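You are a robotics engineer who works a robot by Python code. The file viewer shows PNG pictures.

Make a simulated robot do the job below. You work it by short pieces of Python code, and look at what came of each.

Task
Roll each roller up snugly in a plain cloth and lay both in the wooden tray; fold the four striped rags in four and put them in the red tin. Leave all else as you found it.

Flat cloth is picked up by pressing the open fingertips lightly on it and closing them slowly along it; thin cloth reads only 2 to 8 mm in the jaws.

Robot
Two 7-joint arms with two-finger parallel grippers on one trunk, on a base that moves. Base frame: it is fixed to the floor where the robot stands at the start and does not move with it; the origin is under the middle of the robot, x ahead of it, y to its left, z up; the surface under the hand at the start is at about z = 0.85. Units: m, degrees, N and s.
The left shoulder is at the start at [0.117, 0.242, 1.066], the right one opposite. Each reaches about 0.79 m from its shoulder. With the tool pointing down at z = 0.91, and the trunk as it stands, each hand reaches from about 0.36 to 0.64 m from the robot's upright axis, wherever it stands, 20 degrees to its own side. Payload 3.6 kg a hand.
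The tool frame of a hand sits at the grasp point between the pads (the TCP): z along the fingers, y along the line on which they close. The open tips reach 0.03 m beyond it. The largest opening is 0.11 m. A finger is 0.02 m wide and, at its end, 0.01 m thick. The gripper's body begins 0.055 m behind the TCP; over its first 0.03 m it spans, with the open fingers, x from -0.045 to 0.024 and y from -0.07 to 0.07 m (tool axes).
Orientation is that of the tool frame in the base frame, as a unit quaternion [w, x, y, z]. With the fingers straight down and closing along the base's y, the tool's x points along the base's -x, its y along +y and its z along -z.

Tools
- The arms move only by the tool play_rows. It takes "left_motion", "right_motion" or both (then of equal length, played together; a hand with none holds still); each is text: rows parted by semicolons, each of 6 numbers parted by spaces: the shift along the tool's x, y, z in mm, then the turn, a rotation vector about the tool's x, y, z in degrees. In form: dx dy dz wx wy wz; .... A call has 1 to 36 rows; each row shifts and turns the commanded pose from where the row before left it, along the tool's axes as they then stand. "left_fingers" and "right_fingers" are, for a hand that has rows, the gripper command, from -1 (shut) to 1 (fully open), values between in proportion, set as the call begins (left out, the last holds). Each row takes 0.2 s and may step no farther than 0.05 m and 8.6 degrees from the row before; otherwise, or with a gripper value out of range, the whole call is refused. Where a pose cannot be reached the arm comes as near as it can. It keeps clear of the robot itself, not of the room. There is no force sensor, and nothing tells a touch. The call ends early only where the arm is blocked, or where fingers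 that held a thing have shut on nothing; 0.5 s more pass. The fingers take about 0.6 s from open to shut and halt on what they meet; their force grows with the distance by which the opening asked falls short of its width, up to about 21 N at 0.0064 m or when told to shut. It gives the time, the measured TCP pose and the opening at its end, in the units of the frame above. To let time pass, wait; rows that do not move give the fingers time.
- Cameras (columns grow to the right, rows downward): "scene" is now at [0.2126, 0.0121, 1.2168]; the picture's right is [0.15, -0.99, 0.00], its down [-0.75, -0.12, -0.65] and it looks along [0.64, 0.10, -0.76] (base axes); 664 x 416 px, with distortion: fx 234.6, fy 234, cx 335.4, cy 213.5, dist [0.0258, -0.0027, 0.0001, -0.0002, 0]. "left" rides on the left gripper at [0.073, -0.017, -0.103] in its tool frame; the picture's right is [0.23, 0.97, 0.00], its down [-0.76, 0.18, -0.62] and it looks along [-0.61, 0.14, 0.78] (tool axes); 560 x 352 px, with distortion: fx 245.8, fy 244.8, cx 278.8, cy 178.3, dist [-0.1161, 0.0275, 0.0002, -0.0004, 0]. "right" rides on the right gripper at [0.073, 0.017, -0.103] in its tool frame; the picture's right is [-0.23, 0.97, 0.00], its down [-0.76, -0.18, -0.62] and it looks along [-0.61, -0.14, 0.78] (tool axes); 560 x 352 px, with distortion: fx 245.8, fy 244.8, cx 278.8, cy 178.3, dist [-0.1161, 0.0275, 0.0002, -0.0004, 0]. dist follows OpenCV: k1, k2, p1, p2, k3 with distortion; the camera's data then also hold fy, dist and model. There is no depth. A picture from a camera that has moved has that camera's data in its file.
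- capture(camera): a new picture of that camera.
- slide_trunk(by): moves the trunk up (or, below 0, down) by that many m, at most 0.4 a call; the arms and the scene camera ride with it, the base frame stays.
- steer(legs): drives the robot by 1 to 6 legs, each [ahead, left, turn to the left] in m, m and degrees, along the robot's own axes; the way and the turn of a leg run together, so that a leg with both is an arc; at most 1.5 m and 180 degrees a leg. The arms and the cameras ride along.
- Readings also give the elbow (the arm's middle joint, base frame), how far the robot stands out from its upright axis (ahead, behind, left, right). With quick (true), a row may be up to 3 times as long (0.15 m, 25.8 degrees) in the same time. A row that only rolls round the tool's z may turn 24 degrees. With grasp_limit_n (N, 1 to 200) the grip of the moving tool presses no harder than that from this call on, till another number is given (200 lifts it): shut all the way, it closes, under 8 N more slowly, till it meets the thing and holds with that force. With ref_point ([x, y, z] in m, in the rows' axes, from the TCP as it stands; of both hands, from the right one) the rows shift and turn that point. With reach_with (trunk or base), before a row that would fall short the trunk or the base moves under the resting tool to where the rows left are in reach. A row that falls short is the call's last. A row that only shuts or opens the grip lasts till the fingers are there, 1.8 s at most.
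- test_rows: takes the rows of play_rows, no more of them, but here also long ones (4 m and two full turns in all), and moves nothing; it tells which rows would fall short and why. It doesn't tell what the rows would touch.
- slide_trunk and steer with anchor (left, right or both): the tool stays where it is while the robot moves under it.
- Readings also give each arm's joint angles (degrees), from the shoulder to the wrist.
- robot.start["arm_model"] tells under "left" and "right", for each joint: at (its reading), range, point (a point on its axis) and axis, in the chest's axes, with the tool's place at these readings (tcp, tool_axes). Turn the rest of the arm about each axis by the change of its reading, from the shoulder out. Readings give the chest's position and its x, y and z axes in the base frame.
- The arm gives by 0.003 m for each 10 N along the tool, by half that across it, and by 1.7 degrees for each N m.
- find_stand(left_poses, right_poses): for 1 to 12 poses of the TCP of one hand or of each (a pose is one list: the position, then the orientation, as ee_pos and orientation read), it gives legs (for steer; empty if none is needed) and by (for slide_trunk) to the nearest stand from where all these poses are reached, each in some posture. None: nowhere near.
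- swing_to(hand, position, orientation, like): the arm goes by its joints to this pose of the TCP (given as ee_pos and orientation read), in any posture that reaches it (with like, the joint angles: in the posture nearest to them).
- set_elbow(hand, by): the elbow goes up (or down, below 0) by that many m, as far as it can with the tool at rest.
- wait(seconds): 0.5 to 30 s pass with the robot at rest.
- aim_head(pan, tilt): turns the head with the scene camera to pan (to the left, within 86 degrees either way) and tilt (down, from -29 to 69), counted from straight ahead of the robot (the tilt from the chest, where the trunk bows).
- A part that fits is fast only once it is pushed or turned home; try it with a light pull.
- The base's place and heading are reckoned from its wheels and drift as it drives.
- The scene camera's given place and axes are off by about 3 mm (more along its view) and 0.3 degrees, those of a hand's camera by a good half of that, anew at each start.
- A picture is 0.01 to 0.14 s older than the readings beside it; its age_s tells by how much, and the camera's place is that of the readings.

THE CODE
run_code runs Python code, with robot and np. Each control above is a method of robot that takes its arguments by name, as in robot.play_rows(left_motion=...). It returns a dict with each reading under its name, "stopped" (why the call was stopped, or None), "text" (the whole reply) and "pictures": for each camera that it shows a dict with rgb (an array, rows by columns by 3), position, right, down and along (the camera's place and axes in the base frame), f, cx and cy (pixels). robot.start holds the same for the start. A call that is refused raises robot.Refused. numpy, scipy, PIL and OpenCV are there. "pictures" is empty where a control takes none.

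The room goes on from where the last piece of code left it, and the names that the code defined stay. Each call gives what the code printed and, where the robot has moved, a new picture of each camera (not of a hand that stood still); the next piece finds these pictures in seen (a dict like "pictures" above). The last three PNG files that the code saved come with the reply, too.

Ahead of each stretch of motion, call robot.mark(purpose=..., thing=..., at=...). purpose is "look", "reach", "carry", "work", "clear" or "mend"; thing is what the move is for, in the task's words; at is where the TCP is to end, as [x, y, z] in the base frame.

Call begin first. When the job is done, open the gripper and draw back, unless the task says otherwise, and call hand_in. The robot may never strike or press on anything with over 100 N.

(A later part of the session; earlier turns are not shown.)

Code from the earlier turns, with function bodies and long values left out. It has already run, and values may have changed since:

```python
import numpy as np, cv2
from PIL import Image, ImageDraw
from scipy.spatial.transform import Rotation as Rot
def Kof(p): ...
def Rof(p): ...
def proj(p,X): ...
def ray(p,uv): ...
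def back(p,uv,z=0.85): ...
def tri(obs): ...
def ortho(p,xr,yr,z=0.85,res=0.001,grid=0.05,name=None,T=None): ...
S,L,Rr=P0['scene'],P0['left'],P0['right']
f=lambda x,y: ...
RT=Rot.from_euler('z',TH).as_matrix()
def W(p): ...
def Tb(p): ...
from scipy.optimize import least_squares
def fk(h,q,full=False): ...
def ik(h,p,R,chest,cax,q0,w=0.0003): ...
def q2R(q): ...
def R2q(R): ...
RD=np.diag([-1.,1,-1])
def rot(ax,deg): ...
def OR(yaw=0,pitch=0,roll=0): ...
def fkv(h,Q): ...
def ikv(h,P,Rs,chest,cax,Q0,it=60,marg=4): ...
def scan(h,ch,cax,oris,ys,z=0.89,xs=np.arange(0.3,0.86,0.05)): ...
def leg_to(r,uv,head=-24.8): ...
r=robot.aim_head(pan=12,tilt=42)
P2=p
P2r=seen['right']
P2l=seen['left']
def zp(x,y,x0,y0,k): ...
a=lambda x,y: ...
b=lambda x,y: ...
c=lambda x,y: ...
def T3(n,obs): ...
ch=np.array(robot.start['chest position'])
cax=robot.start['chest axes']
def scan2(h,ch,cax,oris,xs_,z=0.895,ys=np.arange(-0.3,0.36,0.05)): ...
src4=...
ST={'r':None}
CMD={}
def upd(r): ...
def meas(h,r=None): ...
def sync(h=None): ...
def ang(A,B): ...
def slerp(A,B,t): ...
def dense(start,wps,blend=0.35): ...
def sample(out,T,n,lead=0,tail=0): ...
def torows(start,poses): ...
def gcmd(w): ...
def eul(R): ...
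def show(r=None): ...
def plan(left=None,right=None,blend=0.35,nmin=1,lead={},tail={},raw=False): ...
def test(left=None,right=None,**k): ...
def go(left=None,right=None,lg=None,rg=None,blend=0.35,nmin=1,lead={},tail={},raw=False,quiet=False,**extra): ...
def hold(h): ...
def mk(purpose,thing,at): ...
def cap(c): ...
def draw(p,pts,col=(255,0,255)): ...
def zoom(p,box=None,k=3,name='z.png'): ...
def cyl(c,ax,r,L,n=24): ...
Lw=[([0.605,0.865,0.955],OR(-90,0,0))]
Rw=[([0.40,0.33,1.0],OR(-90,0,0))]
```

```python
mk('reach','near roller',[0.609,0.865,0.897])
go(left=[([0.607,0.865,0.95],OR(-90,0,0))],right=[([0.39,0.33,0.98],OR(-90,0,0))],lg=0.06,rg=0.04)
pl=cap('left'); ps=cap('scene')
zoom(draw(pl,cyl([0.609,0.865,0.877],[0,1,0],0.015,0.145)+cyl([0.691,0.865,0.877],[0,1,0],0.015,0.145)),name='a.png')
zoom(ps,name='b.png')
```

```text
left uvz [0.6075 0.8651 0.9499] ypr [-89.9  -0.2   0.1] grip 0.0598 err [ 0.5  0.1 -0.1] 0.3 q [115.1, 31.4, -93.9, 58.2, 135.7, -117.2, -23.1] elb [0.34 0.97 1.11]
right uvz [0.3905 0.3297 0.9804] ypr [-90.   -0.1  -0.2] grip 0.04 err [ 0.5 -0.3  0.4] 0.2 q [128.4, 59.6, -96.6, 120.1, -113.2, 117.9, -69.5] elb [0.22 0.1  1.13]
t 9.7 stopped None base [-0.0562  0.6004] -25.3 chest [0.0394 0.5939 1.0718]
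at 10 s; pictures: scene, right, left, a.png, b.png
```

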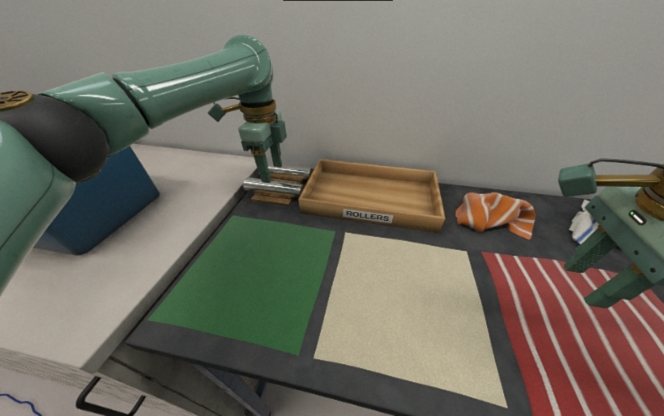

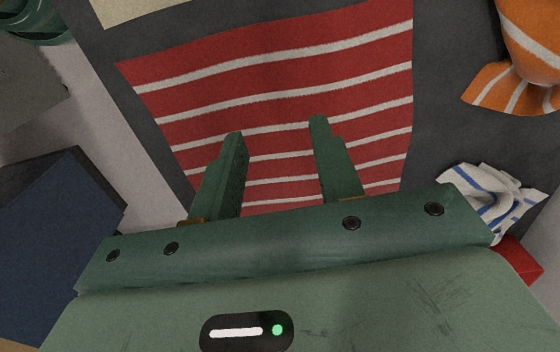

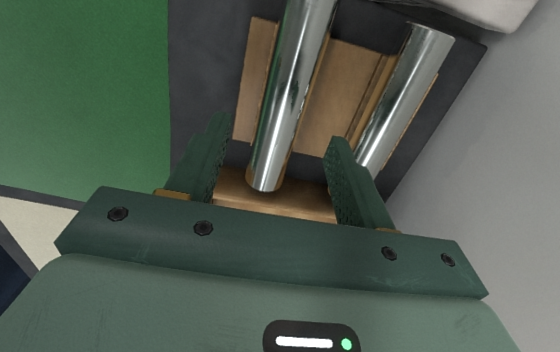

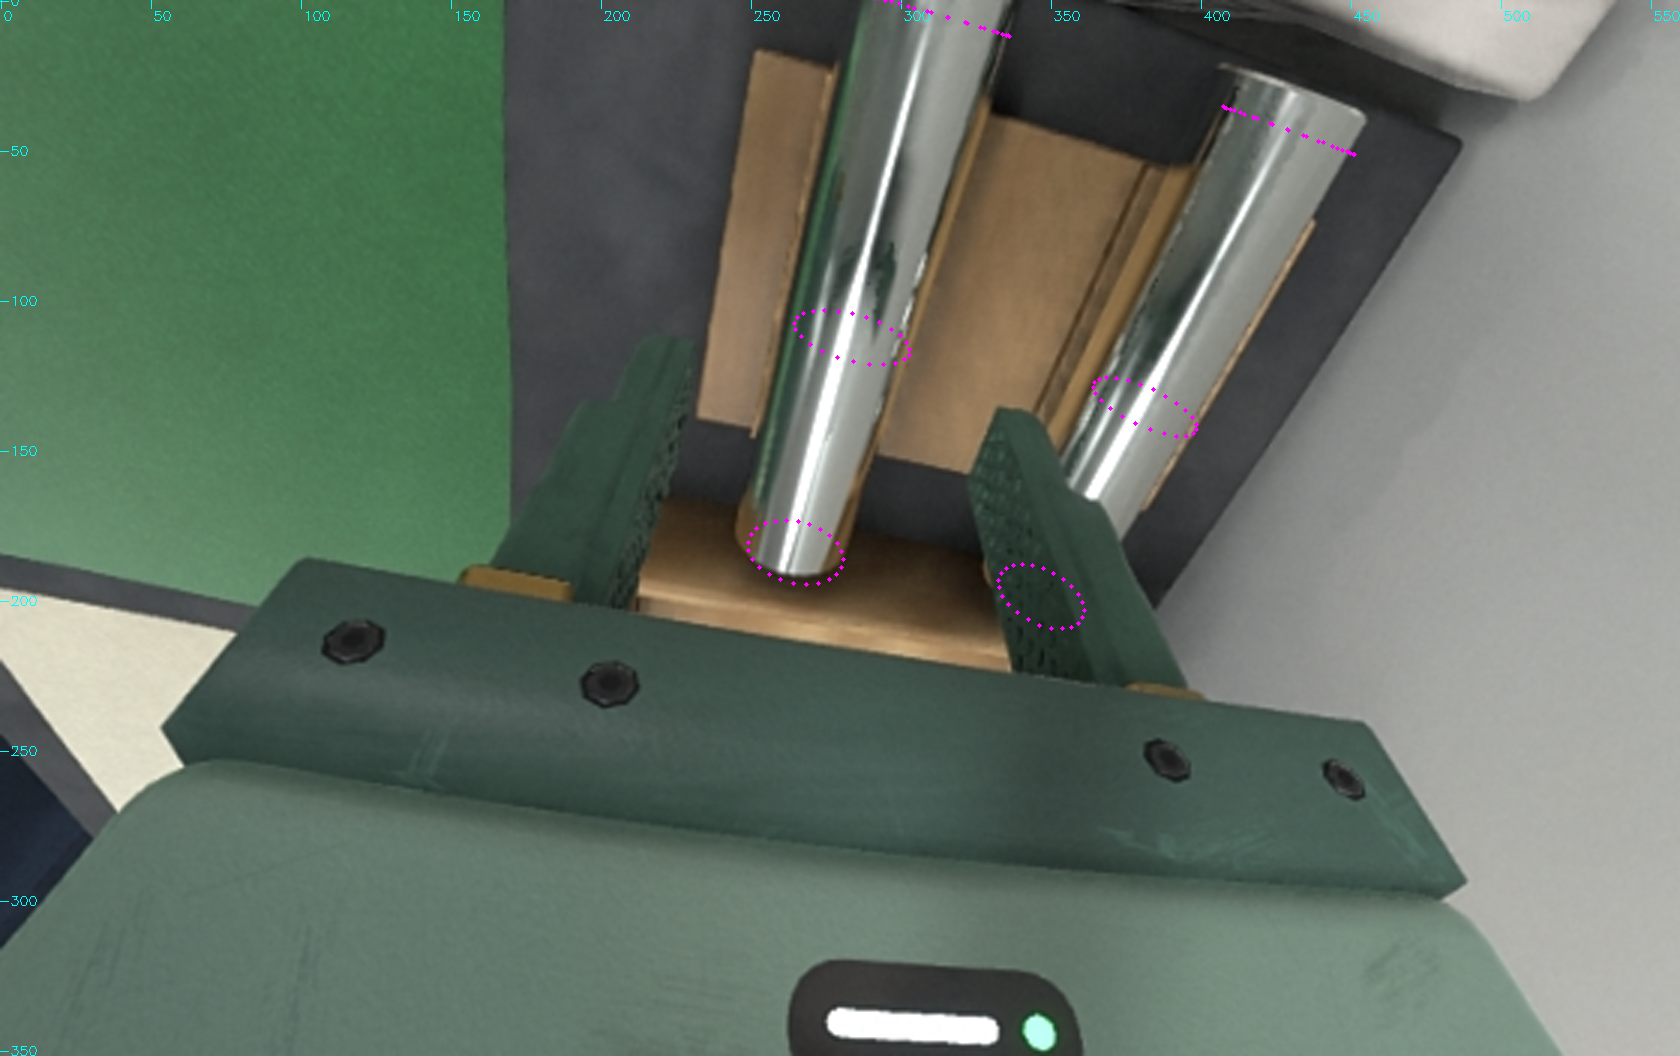

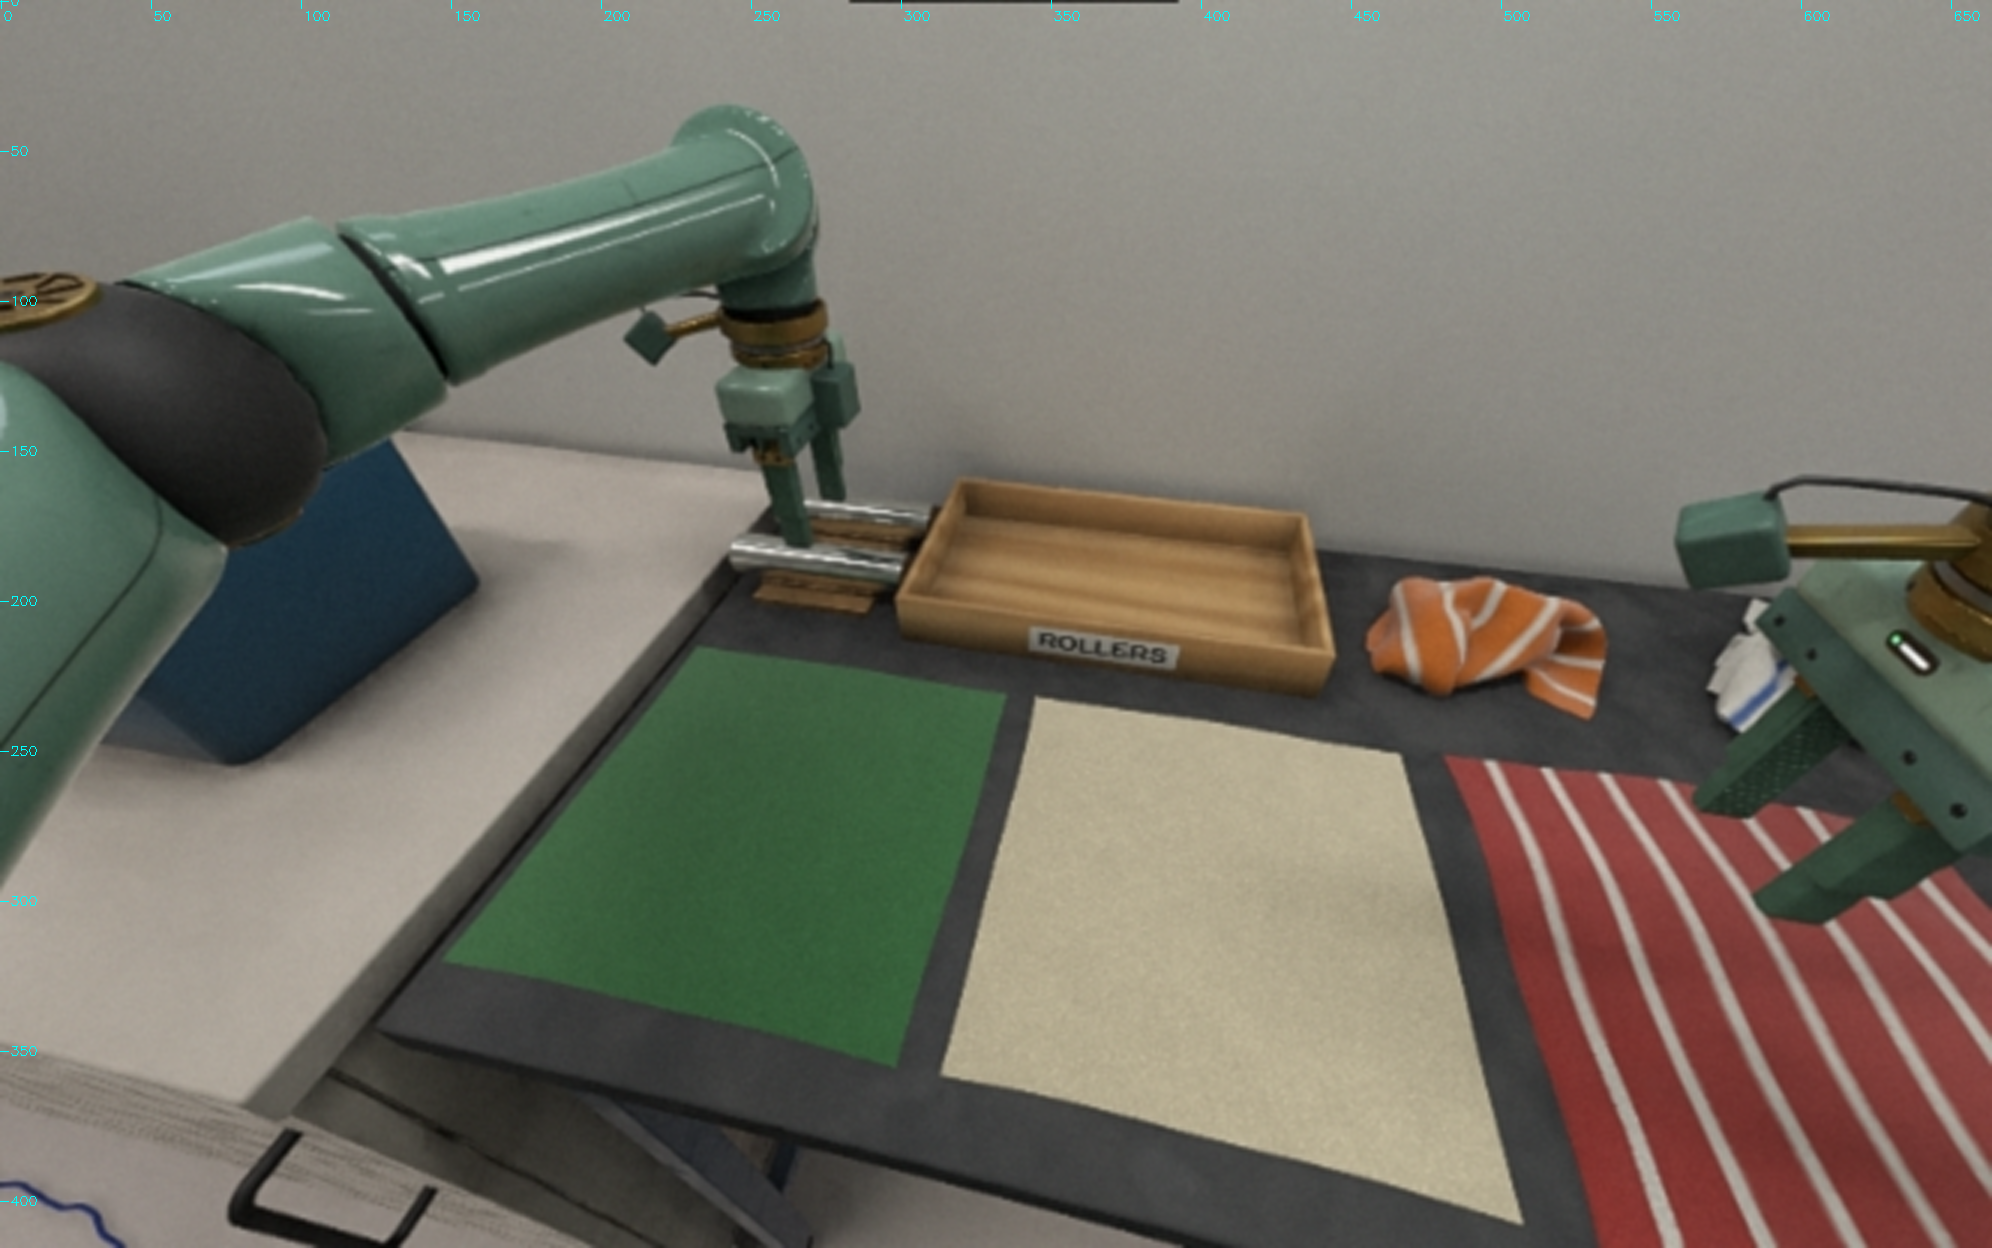

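```python
def fitcyl(obs,x0,ax=1):
    def res(x):
        out=[]
        for p,uv in obs:
            d=Tb(ray(p,uv)[0]); o=Tb(p['position'])
            k=[0,2] if ax==1 else [1,2]
            d2=d[k]/np.linalg.norm(d[k]); w=np.array(x[:2])-o[k]
            out.append(abs(w[0]*d2[1]-w[1]*d2[0])-x[2])
        return out
    s=least_squares(res,x0); print(s.x,np.round(s.fun*1000,1)); return s.x
n=fitcyl([(pl,f(863,2)),(pl,f(737,520)),(pl,f(1012,2)),(pl,f(853,535)),(P2,a(500,415)),(P2,a(240,385)),(P2,a(230,545))],[0.607,0.877,0.016])
fa=fitcyl([(pl,f(1222,66)),(pl,f(1366,117)),(pl,f(1125,535)),(P2,a(400,205)),(P2,a(370,330))],[0.69,0.877,0.016])
print(Tb(back(pl,[f(1222,66),f(1366,117)],n[1])),Tb(back(pl,[f(797,577)],n[1]+n[2])))
print('rest',Tb(back(pl,[f(755,50),f(697,415),f(990,110),f(880,452)],0.855)))
print('rail',Tb(back(pl,[f(828,68),f(752,435),f(1150,162),f(1035,415)],0.864)))
print('table corner',Tb(back(pl,[f(1463,140),f(1160,605)],0.85)))
print('green far edge',Tb(back(pl,[f(505,5),f(511,520)],0.85)))
print('cream',Tb(back(ps,[f(941,1076),f(1036,696),f(1403,754),f(1524,1225)],0.85)))
```

```text
[0.6073 0.8788 0.0163] [-2.6  1.4 -1.6  0.4  0.8  0.5  1.1]
[0.6854 0.8813 0.0152] [ 0.4  0.5  0.  -0.5 -0.4]
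[[0.6693 0.9445 0.8788]
 [0.706  0.945  0.8788]] [[0.6092 0.7979 0.8952]]
rest [[0.5722 0.9206 0.855 ]
 [0.5716 0.8202 0.855 ]
 [0.6297 0.9211 0.855 ]
 [0.6294 0.8202 0.855 ]]
rail [[0.5896 0.9214 0.864 ]
 [0.5892 0.8224 0.864 ]
 [0.6693 0.9212 0.864 ]
 [0.6682 0.8486 0.864 ]]
table corner [[0.755  0.9494 0.85  ]
 [0.755  0.7759 0.85  ]]
green far edge [[0.5123 0.9179 0.85  ]
 [0.5112 0.7603 0.85  ]]
cream [[0.2621 0.6635 0.85  ]
 [0.515  0.6617 0.85  ]
 [0.5119 0.4094 0.85  ]
 [0.2602 0.4136 0.85  ]]
at 10 s; pictures: none, as the robot has not moved
```

```python
mk('reach','near roller',[0.607,0.871,0.901])
go(left=[([0.607,0.871,0.925],None,0.12),([0.607,0.871,0.901],None,0.08)])
go(left=hold('left'),lg=0.0)
pl=cap('left'); zoom(draw(pl,cyl([0.607,0.871,0.879],[0,1,0],0.017,0.15)),k=2,name='a.png')
```

```text
left uvz [0.6071 0.8711 0.9018] ypr [-89.9  -0.2   0.1] grip 0.0598 err [0.1 0.1 0.8] 0.3 q [111.4, 33.0, -95.7, 60.4, 130.9, -109.8, -26.6] elb [0.34 0.98 1.09]
right uvz [0.3903 0.3298 0.9806] ypr [-90.   -0.1  -0.2] grip 0.04 err [ 0.3 -0.2  0.6] 0.2 q [128.8, 59.6, -96.4, 120.2, -113.1, 118.3, -69.6] elb [0.22 0.1  1.13]
t 11.2 stopped None base [-0.0562  0.6004] -25.3 chest [0.0403 0.5939 1.0697]
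left uvz [0.6074 0.8717 0.9022] ypr [-89.7  -0.1   0.1] grip 0.0342 err [0.4 0.7 1.2] 0.3 q [111.5, 33.1, -95.7, 60.5, 130.8, -109.9, -26.6] elb [0.34 0.98 1.09]
right uvz [0.3906 0.33   0.9806] ypr [-90.   -0.2  -0.1] grip 0.04 err [ 0.6 -0.   0.6] 0.3 q [128.8, 59.6, -96.4, 120.2, -113.1, 118.3, -69.6] elb [0.22 0.1  1.13]
t 12.2 stopped None base [-0.0562  0.6004] -25.3 chest [0.0406 0.594  1.0697]
at 12 s; pictures: scene, left, a.png
```

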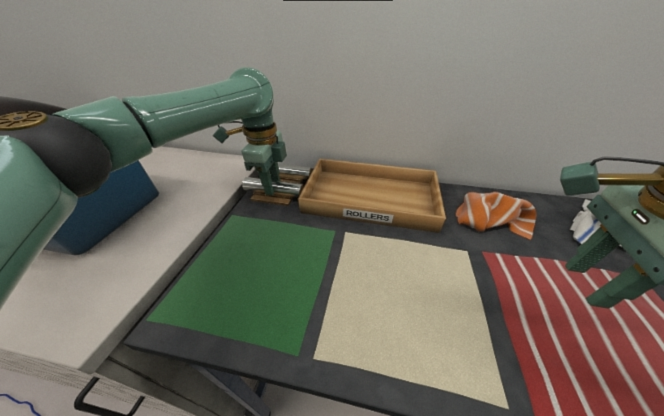

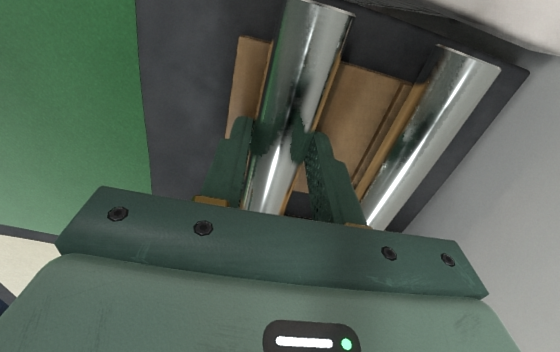

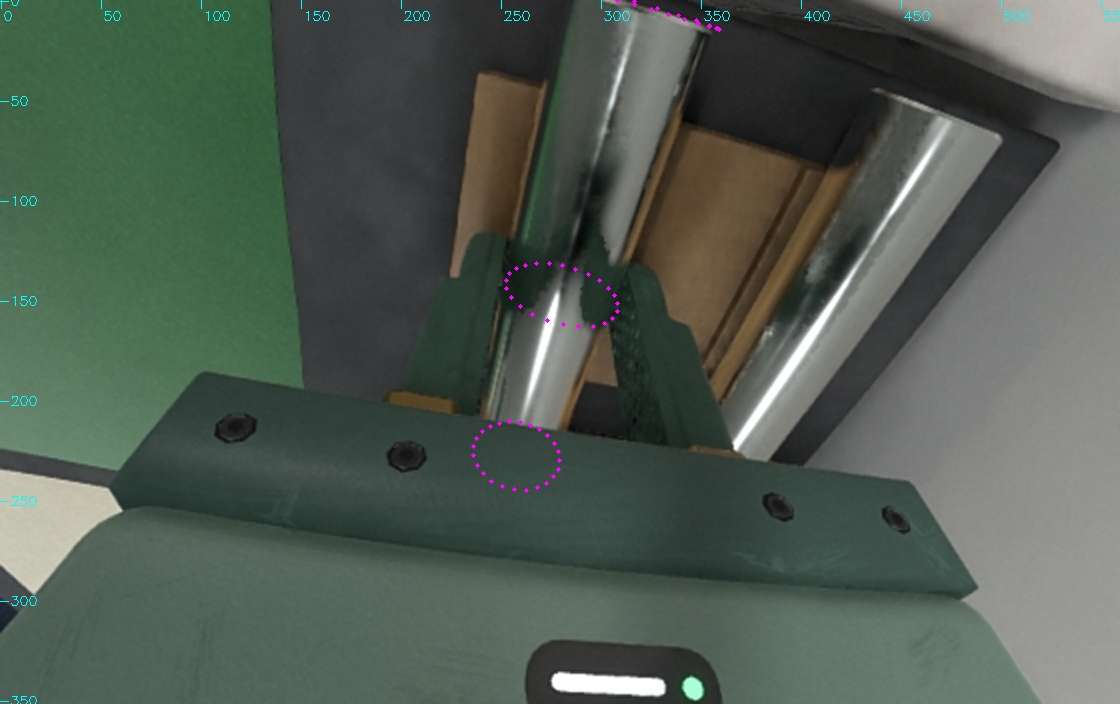

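```python
mk('carry','near roller onto cream cloth',[0.387,0.567,0.892])
go(left=[([0.600,0.871,0.965],OR(-88,0,0),0.12),([0.39,0.575,0.955],OR(0,0,0),0.18),([0.387,0.567,0.902],None,0.1)])
pl=cap('left'); ps=cap('scene')
cc=cyl([0.387,0.567,0.880],[1,0,0],0.018,0.15)
zoom(draw(pl,cc),k=2,name='a.png'); zoom(draw(ps,cc),(250,180,560,416),k=4,name='b.png')
```

```text
left uvz [0.3869 0.5667 0.9026] ypr [0.1 0.  0.4] grip 0.0342 err [-0.1 -0.3  0.6] 0.4 q [136.9, 2.9, -117.5, 102.1, 139.3, -73.2, 105.0] elb [0.33 0.82 1.22]
right uvz [0.3906 0.3297 0.9805] ypr [-90.   -0.2  -0.1] grip 0.04 err [ 0.6 -0.3  0.5] 0.3 q [128.6, 59.6, -96.5, 120.2, -113.1, 118.1, -69.6] elb [0.22 0.1  1.13]
t 15.8 stopped None base [-0.0562  0.6004] -25.3 chest [0.0401 0.5936 1.0709]
at 16 s; pictures: scene, left, a.png, b.png
```

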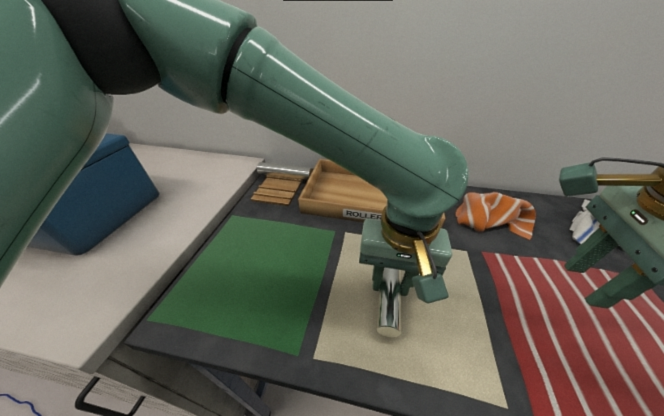

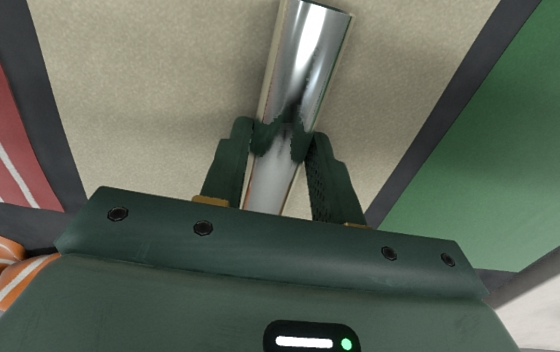

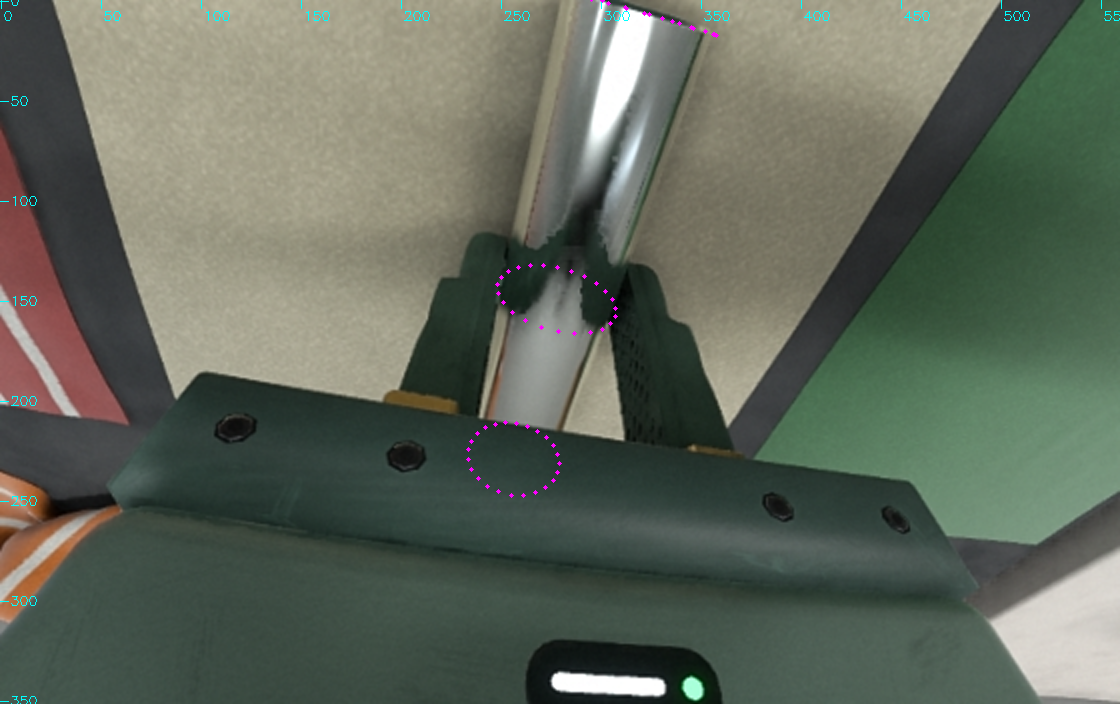

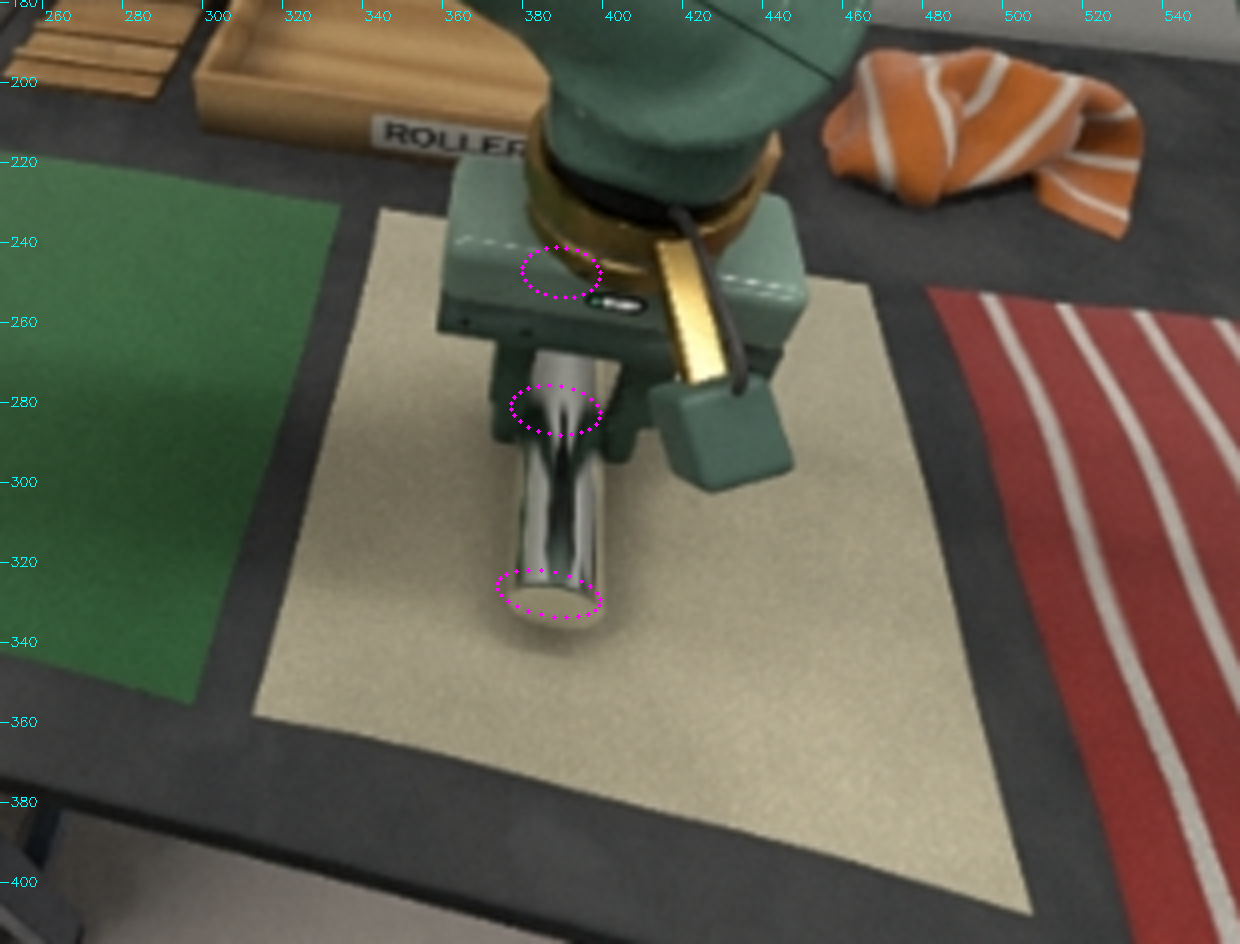

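```python
go(left=[([0.387,0.568,0.891],None,0.03)])
ps=cap('scene'); zoom(ps,(330,260,450,370),k=8,name='b.png')
```

```text
left uvz [0.3871 0.5675 0.8946] ypr [0.1 0.2 0.3] grip 0.0342 err [ 0.1 -0.5  3.6] 0.3 q [135.9, 2.8, -118.1, 102.2, 137.8, -72.2, 105.1] elb [0.34 0.82 1.21]
right uvz [0.3901 0.3297 0.9809] ypr [-90.   -0.1  -0.2] grip 0.04 err [ 0.1 -0.3  0.9] 0.2 q [128.6, 59.6, -96.5, 120.1, -113.1, 118.1, -69.5] elb [0.22 0.1  1.13]
t 16.5 stopped None base [-0.0562  0.6004] -25.3 chest [0.0394 0.5938 1.0713]
at 17 s; pictures: scene, left, b.png
```

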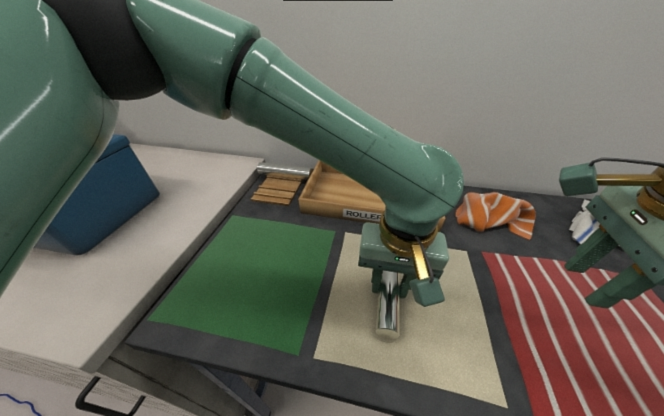

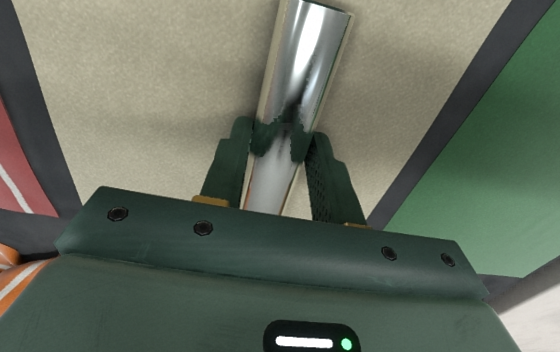

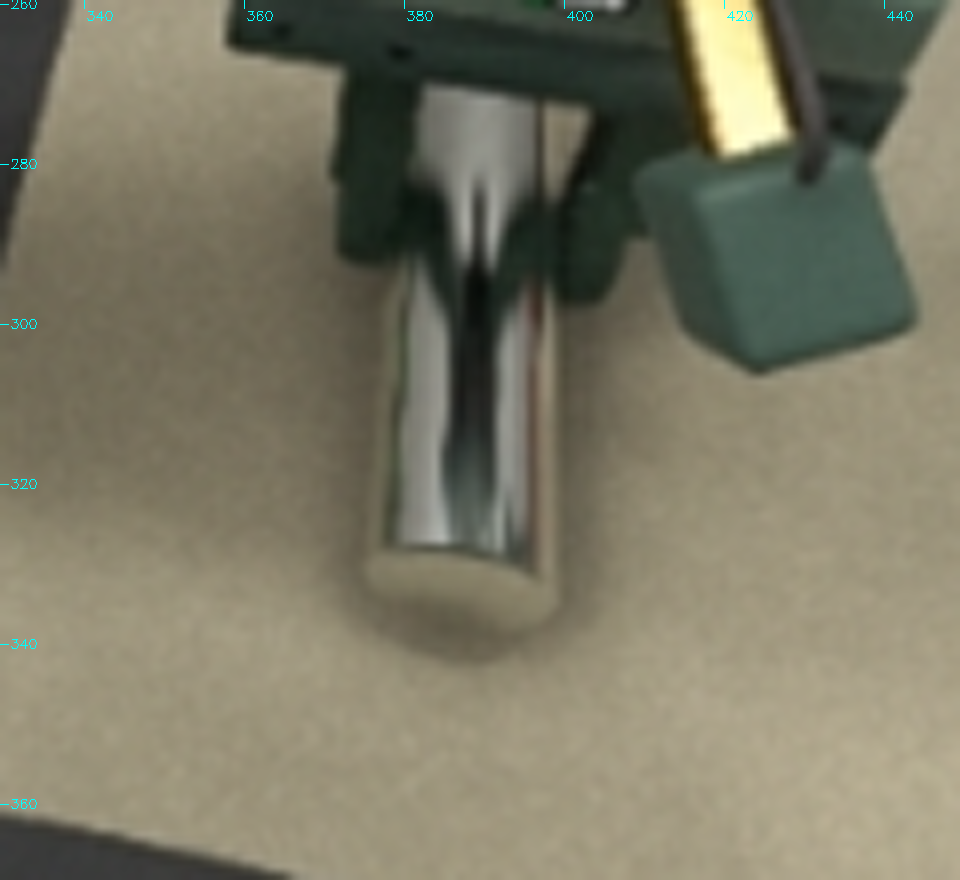

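```python
mk('clear','near roller',[0.387,0.568,0.893])
go(left=hold('left'),lg=0.075)
ps=cap('scene'); zoom(ps,(330,260,450,370),k=8,name='b.png')
RP=[([0.387,0.50,0.96],OR(-90,0,0)),([0.387,0.648,0.93],OR(-90,0,0)),([0.387,0.648,0.878],None)]
LP=[([0.387,0.568,0.95],None),([0.387,0.84,0.97],OR(90,0,-55))]
test(left=LP); test(left=LP+[([0.387,0.85,0.97],None,0.005)],right=RP);
```

```text
left uvz [0.3877 0.5675 0.8922] ypr [0.1 0.2 0.3] grip 0.0755 err [ 0.7 -0.5  1.2] 0.3 q [135.7, 2.7, -118.2, 102.2, 137.4, -71.9, 105.1] elb [0.34 0.82 1.21]
right uvz [0.3904 0.3298 0.9806] ypr [-90.   -0.1  -0.2] grip 0.04 err [ 0.4 -0.2  0.6] 0.2 q [128.6, 59.6, -96.5, 120.1, -113.1, 118.1, -69.5] elb [0.22 0.1  1.13]
t 17.3 stopped None base [-0.0562  0.6004] -25.3 chest [0.0397 0.5937 1.0711]
14 rows: every row is in reach
21 rows: every row is in reach
at 17 s; pictures: scene, left, b.png
```

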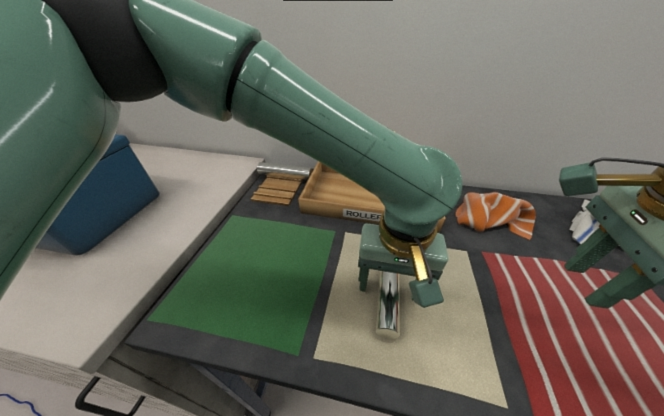

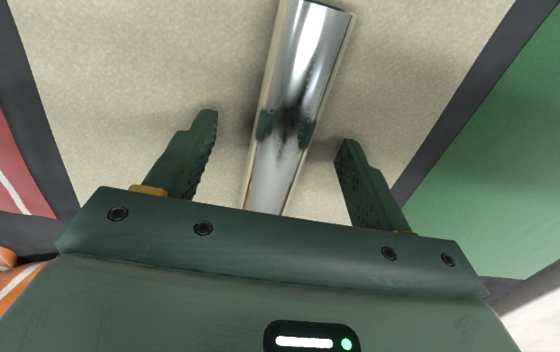

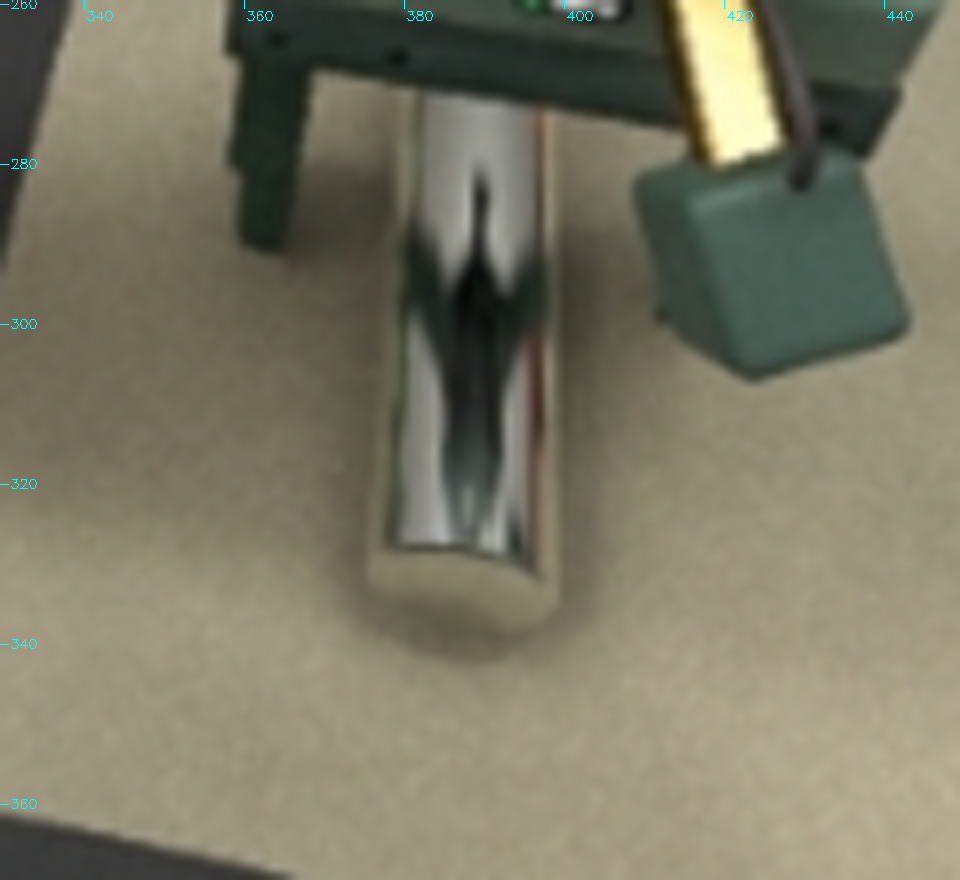

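```python
mk('reach','left edge of cream cloth',[0.387,0.648,0.88])
go(left=[([0.387,0.568,0.95],None,0.15),([0.387,0.84,0.96],OR(90,0,-55))],
   right=[([0.387,0.63,0.97],OR(-90,0,0)),([0.387,0.648,0.90],None,0.12)],lead={'right':6})
pr=cap('right'); ps=cap('scene'); pl=cap('left')
zoom(draw(pr,[[0.387+du,0.648+dv,0.852] for du in(-0.02,0,0.02) for dv in (-0.01,0,0.01)]),k=2,name='a.png'); zoom(ps,k=2,name='b.png')
```

```text
left uvz [0.3866 0.8403 0.9616] ypr [ 90.1  -0.1 -55.1] grip 0.0755 err [-0.4  0.3  1.6] 0.1 q [131.4, 81.2, -116.7, 117.2, 162.8, -70.4, 129.1] elb [0.14 1.14 1.08]
right uvz [0.3864 0.6483 0.9007] ypr [-90.2   0.   -0.2] grip 0.04 err [-0.6  0.3  0.7] 0.3 q [113.1, 3.4, -92.8, 96.4, -116.2, 105.4, -30.9] elb [0.37 0.36 1.1 ]
t 21.1 stopped None base [-0.0562  0.6004] -25.3 chest [0.0401 0.5939 1.0698]
at 21 s; pictures: scene, right, left, a.png, b.png
```

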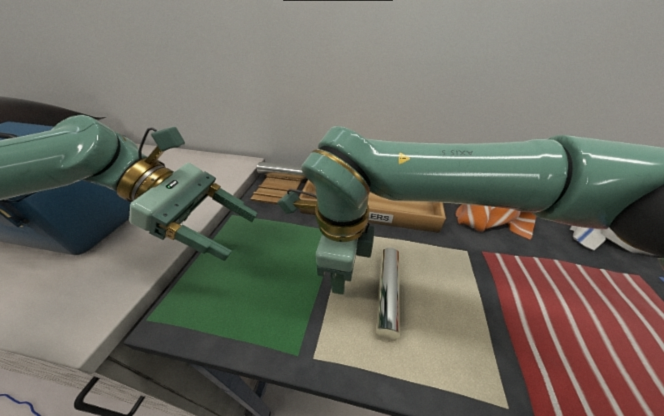

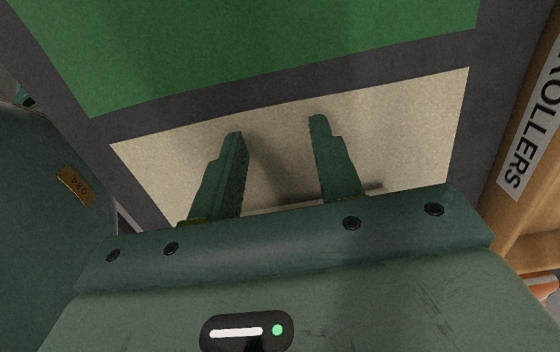

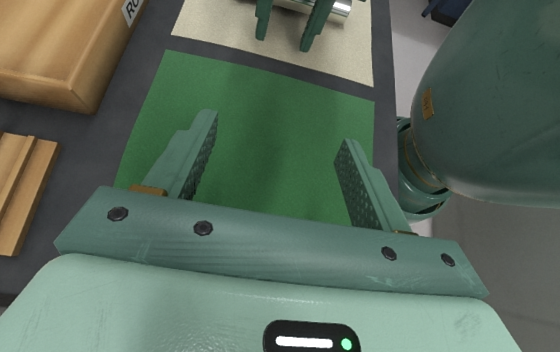

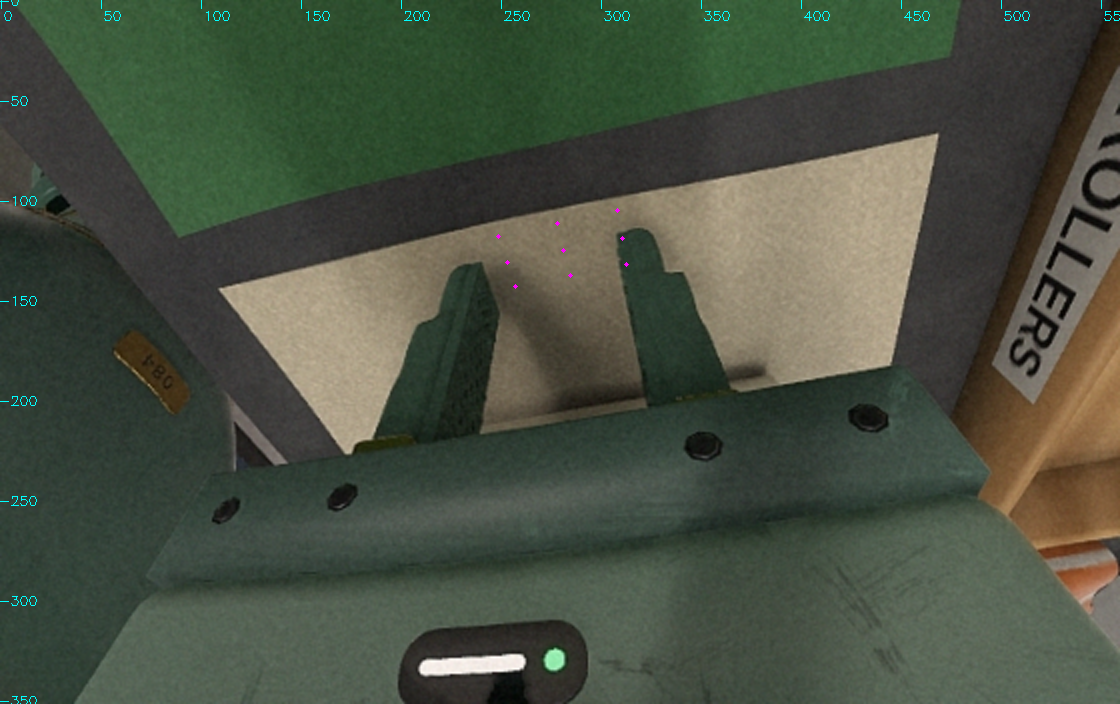

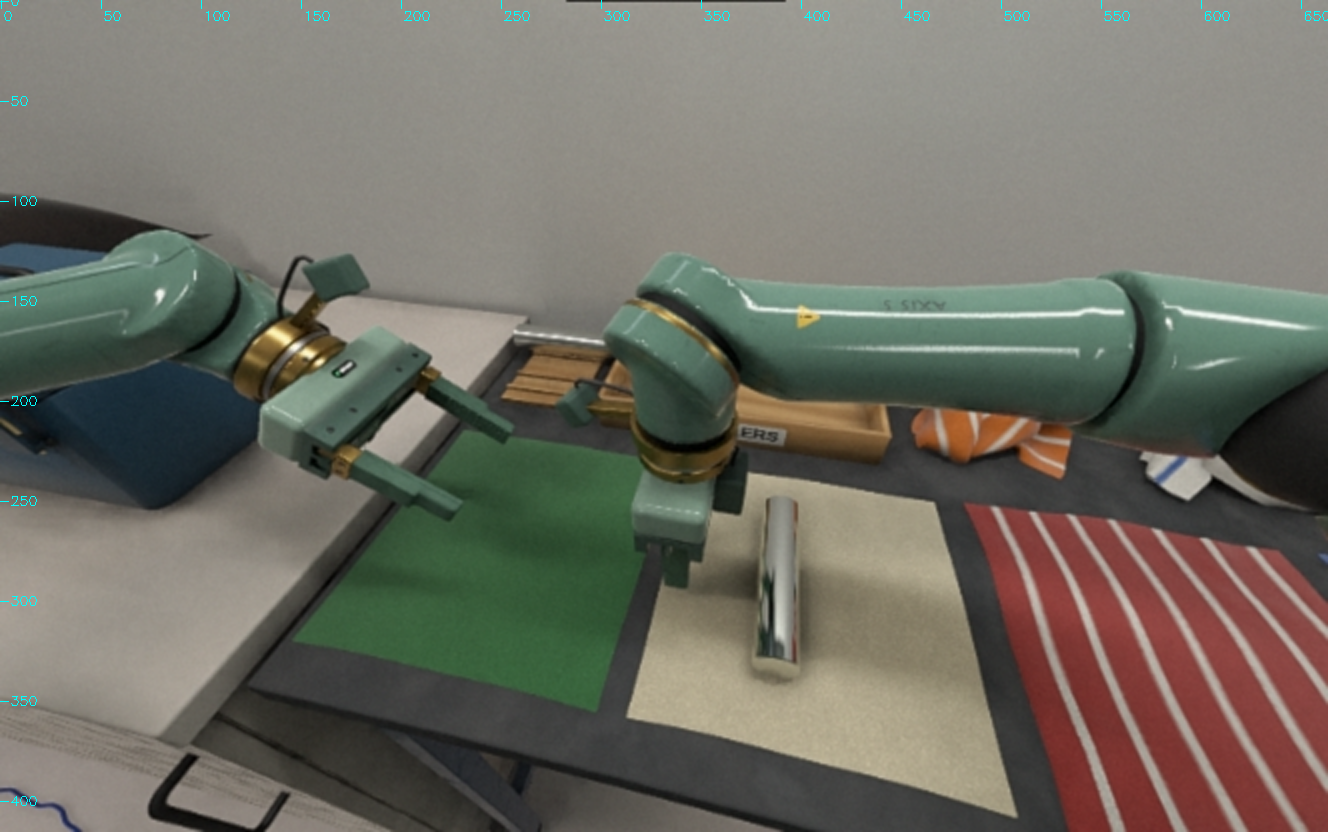

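```python
go(right=[([0.387,0.651,0.888],None,0.06),([0.387,0.651,0.8795],None,0.025)])
pr=cap('right'); zoom(pr,(160,50,400,220),k=5,name='a.png')
```

```text
left uvz [0.3859 0.8401 0.9621] ypr [ 90.   -0.1 -54.9] grip 0.0755 err [-1.1  0.1  2.1] 0.1 q [131.4, 81.1, -116.8, 117.2, 162.7, -70.4, 129.0] elb [0.14 1.14 1.08]
right uvz [0.3865 0.6513 0.8848] ypr [-90.2  -0.1  -0.1] grip 0.0397 err [-0.5  0.3  5.3] 0.2 q [111.3, 2.8, -93.9, 95.8, -117.3, 103.8, -30.2] elb [0.37 0.36 1.09]
t 22.0 stopped None base [-0.0562  0.6004] -25.3 chest [0.0395 0.5939 1.0701]
at 22 s; pictures: scene, right, a.png
```

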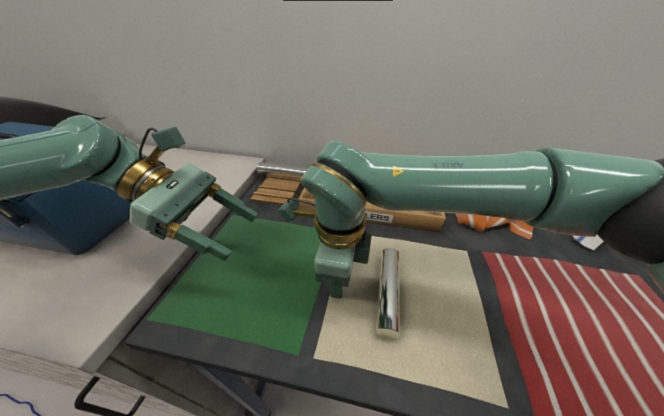

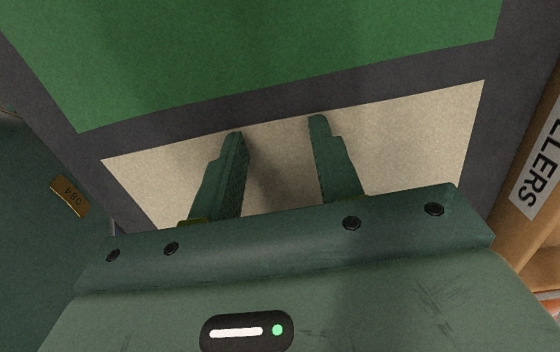

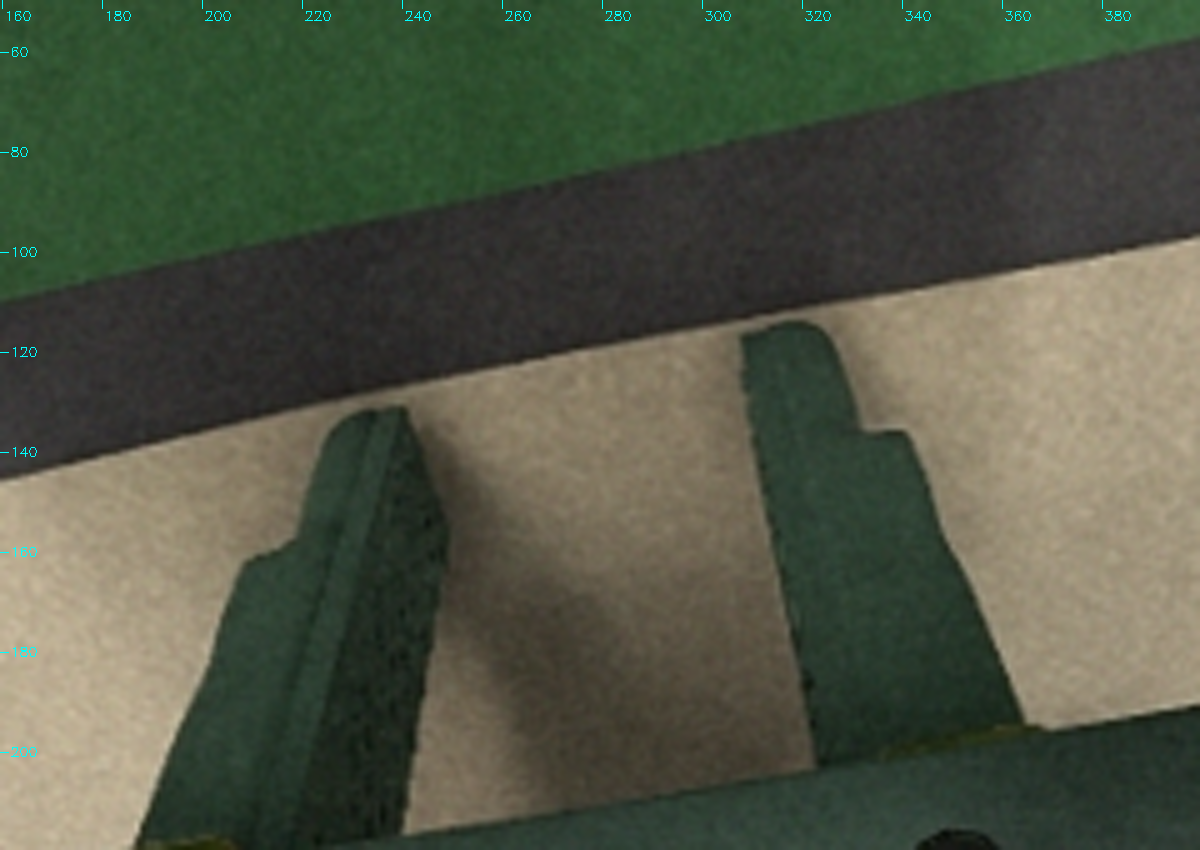

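```python
go(right=[([0.387,0.651,0.8825],None,0.03)],rg=0.0,nmin=5,tail={'right':4},grasp_limit_n=7.5)
pr=cap('right'); zoom(pr,(60,0,520,240),k=3,name='a.png'); zoom(cap('left'),(160,0,400,120),k=5,name='b.png')
```

```text
left uvz [0.3863 0.8402 0.9616] ypr [ 90.   -0.2 -54.9] grip 0.0755 err [-0.7  0.2  1.6] 0.2 q [131.3, 81.1, -116.8, 117.1, 162.7, -70.4, 129.0] elb [0.14 1.14 1.08]
right uvz [0.386  0.6514 0.885 ] ypr [-90.   -0.3   0.2] grip 0.0205 err [-1.   0.4  2.5] 0.3 q [111.3, 3.0, -93.8, 96.1, -117.1, 103.6, -30.3] elb [0.37 0.36 1.09]
t 23.5 stopped None base [-0.0563  0.6005] -25.3 chest [0.0399 0.594  1.0698]
at 23 s; pictures: scene, right, a.png, b.png
```

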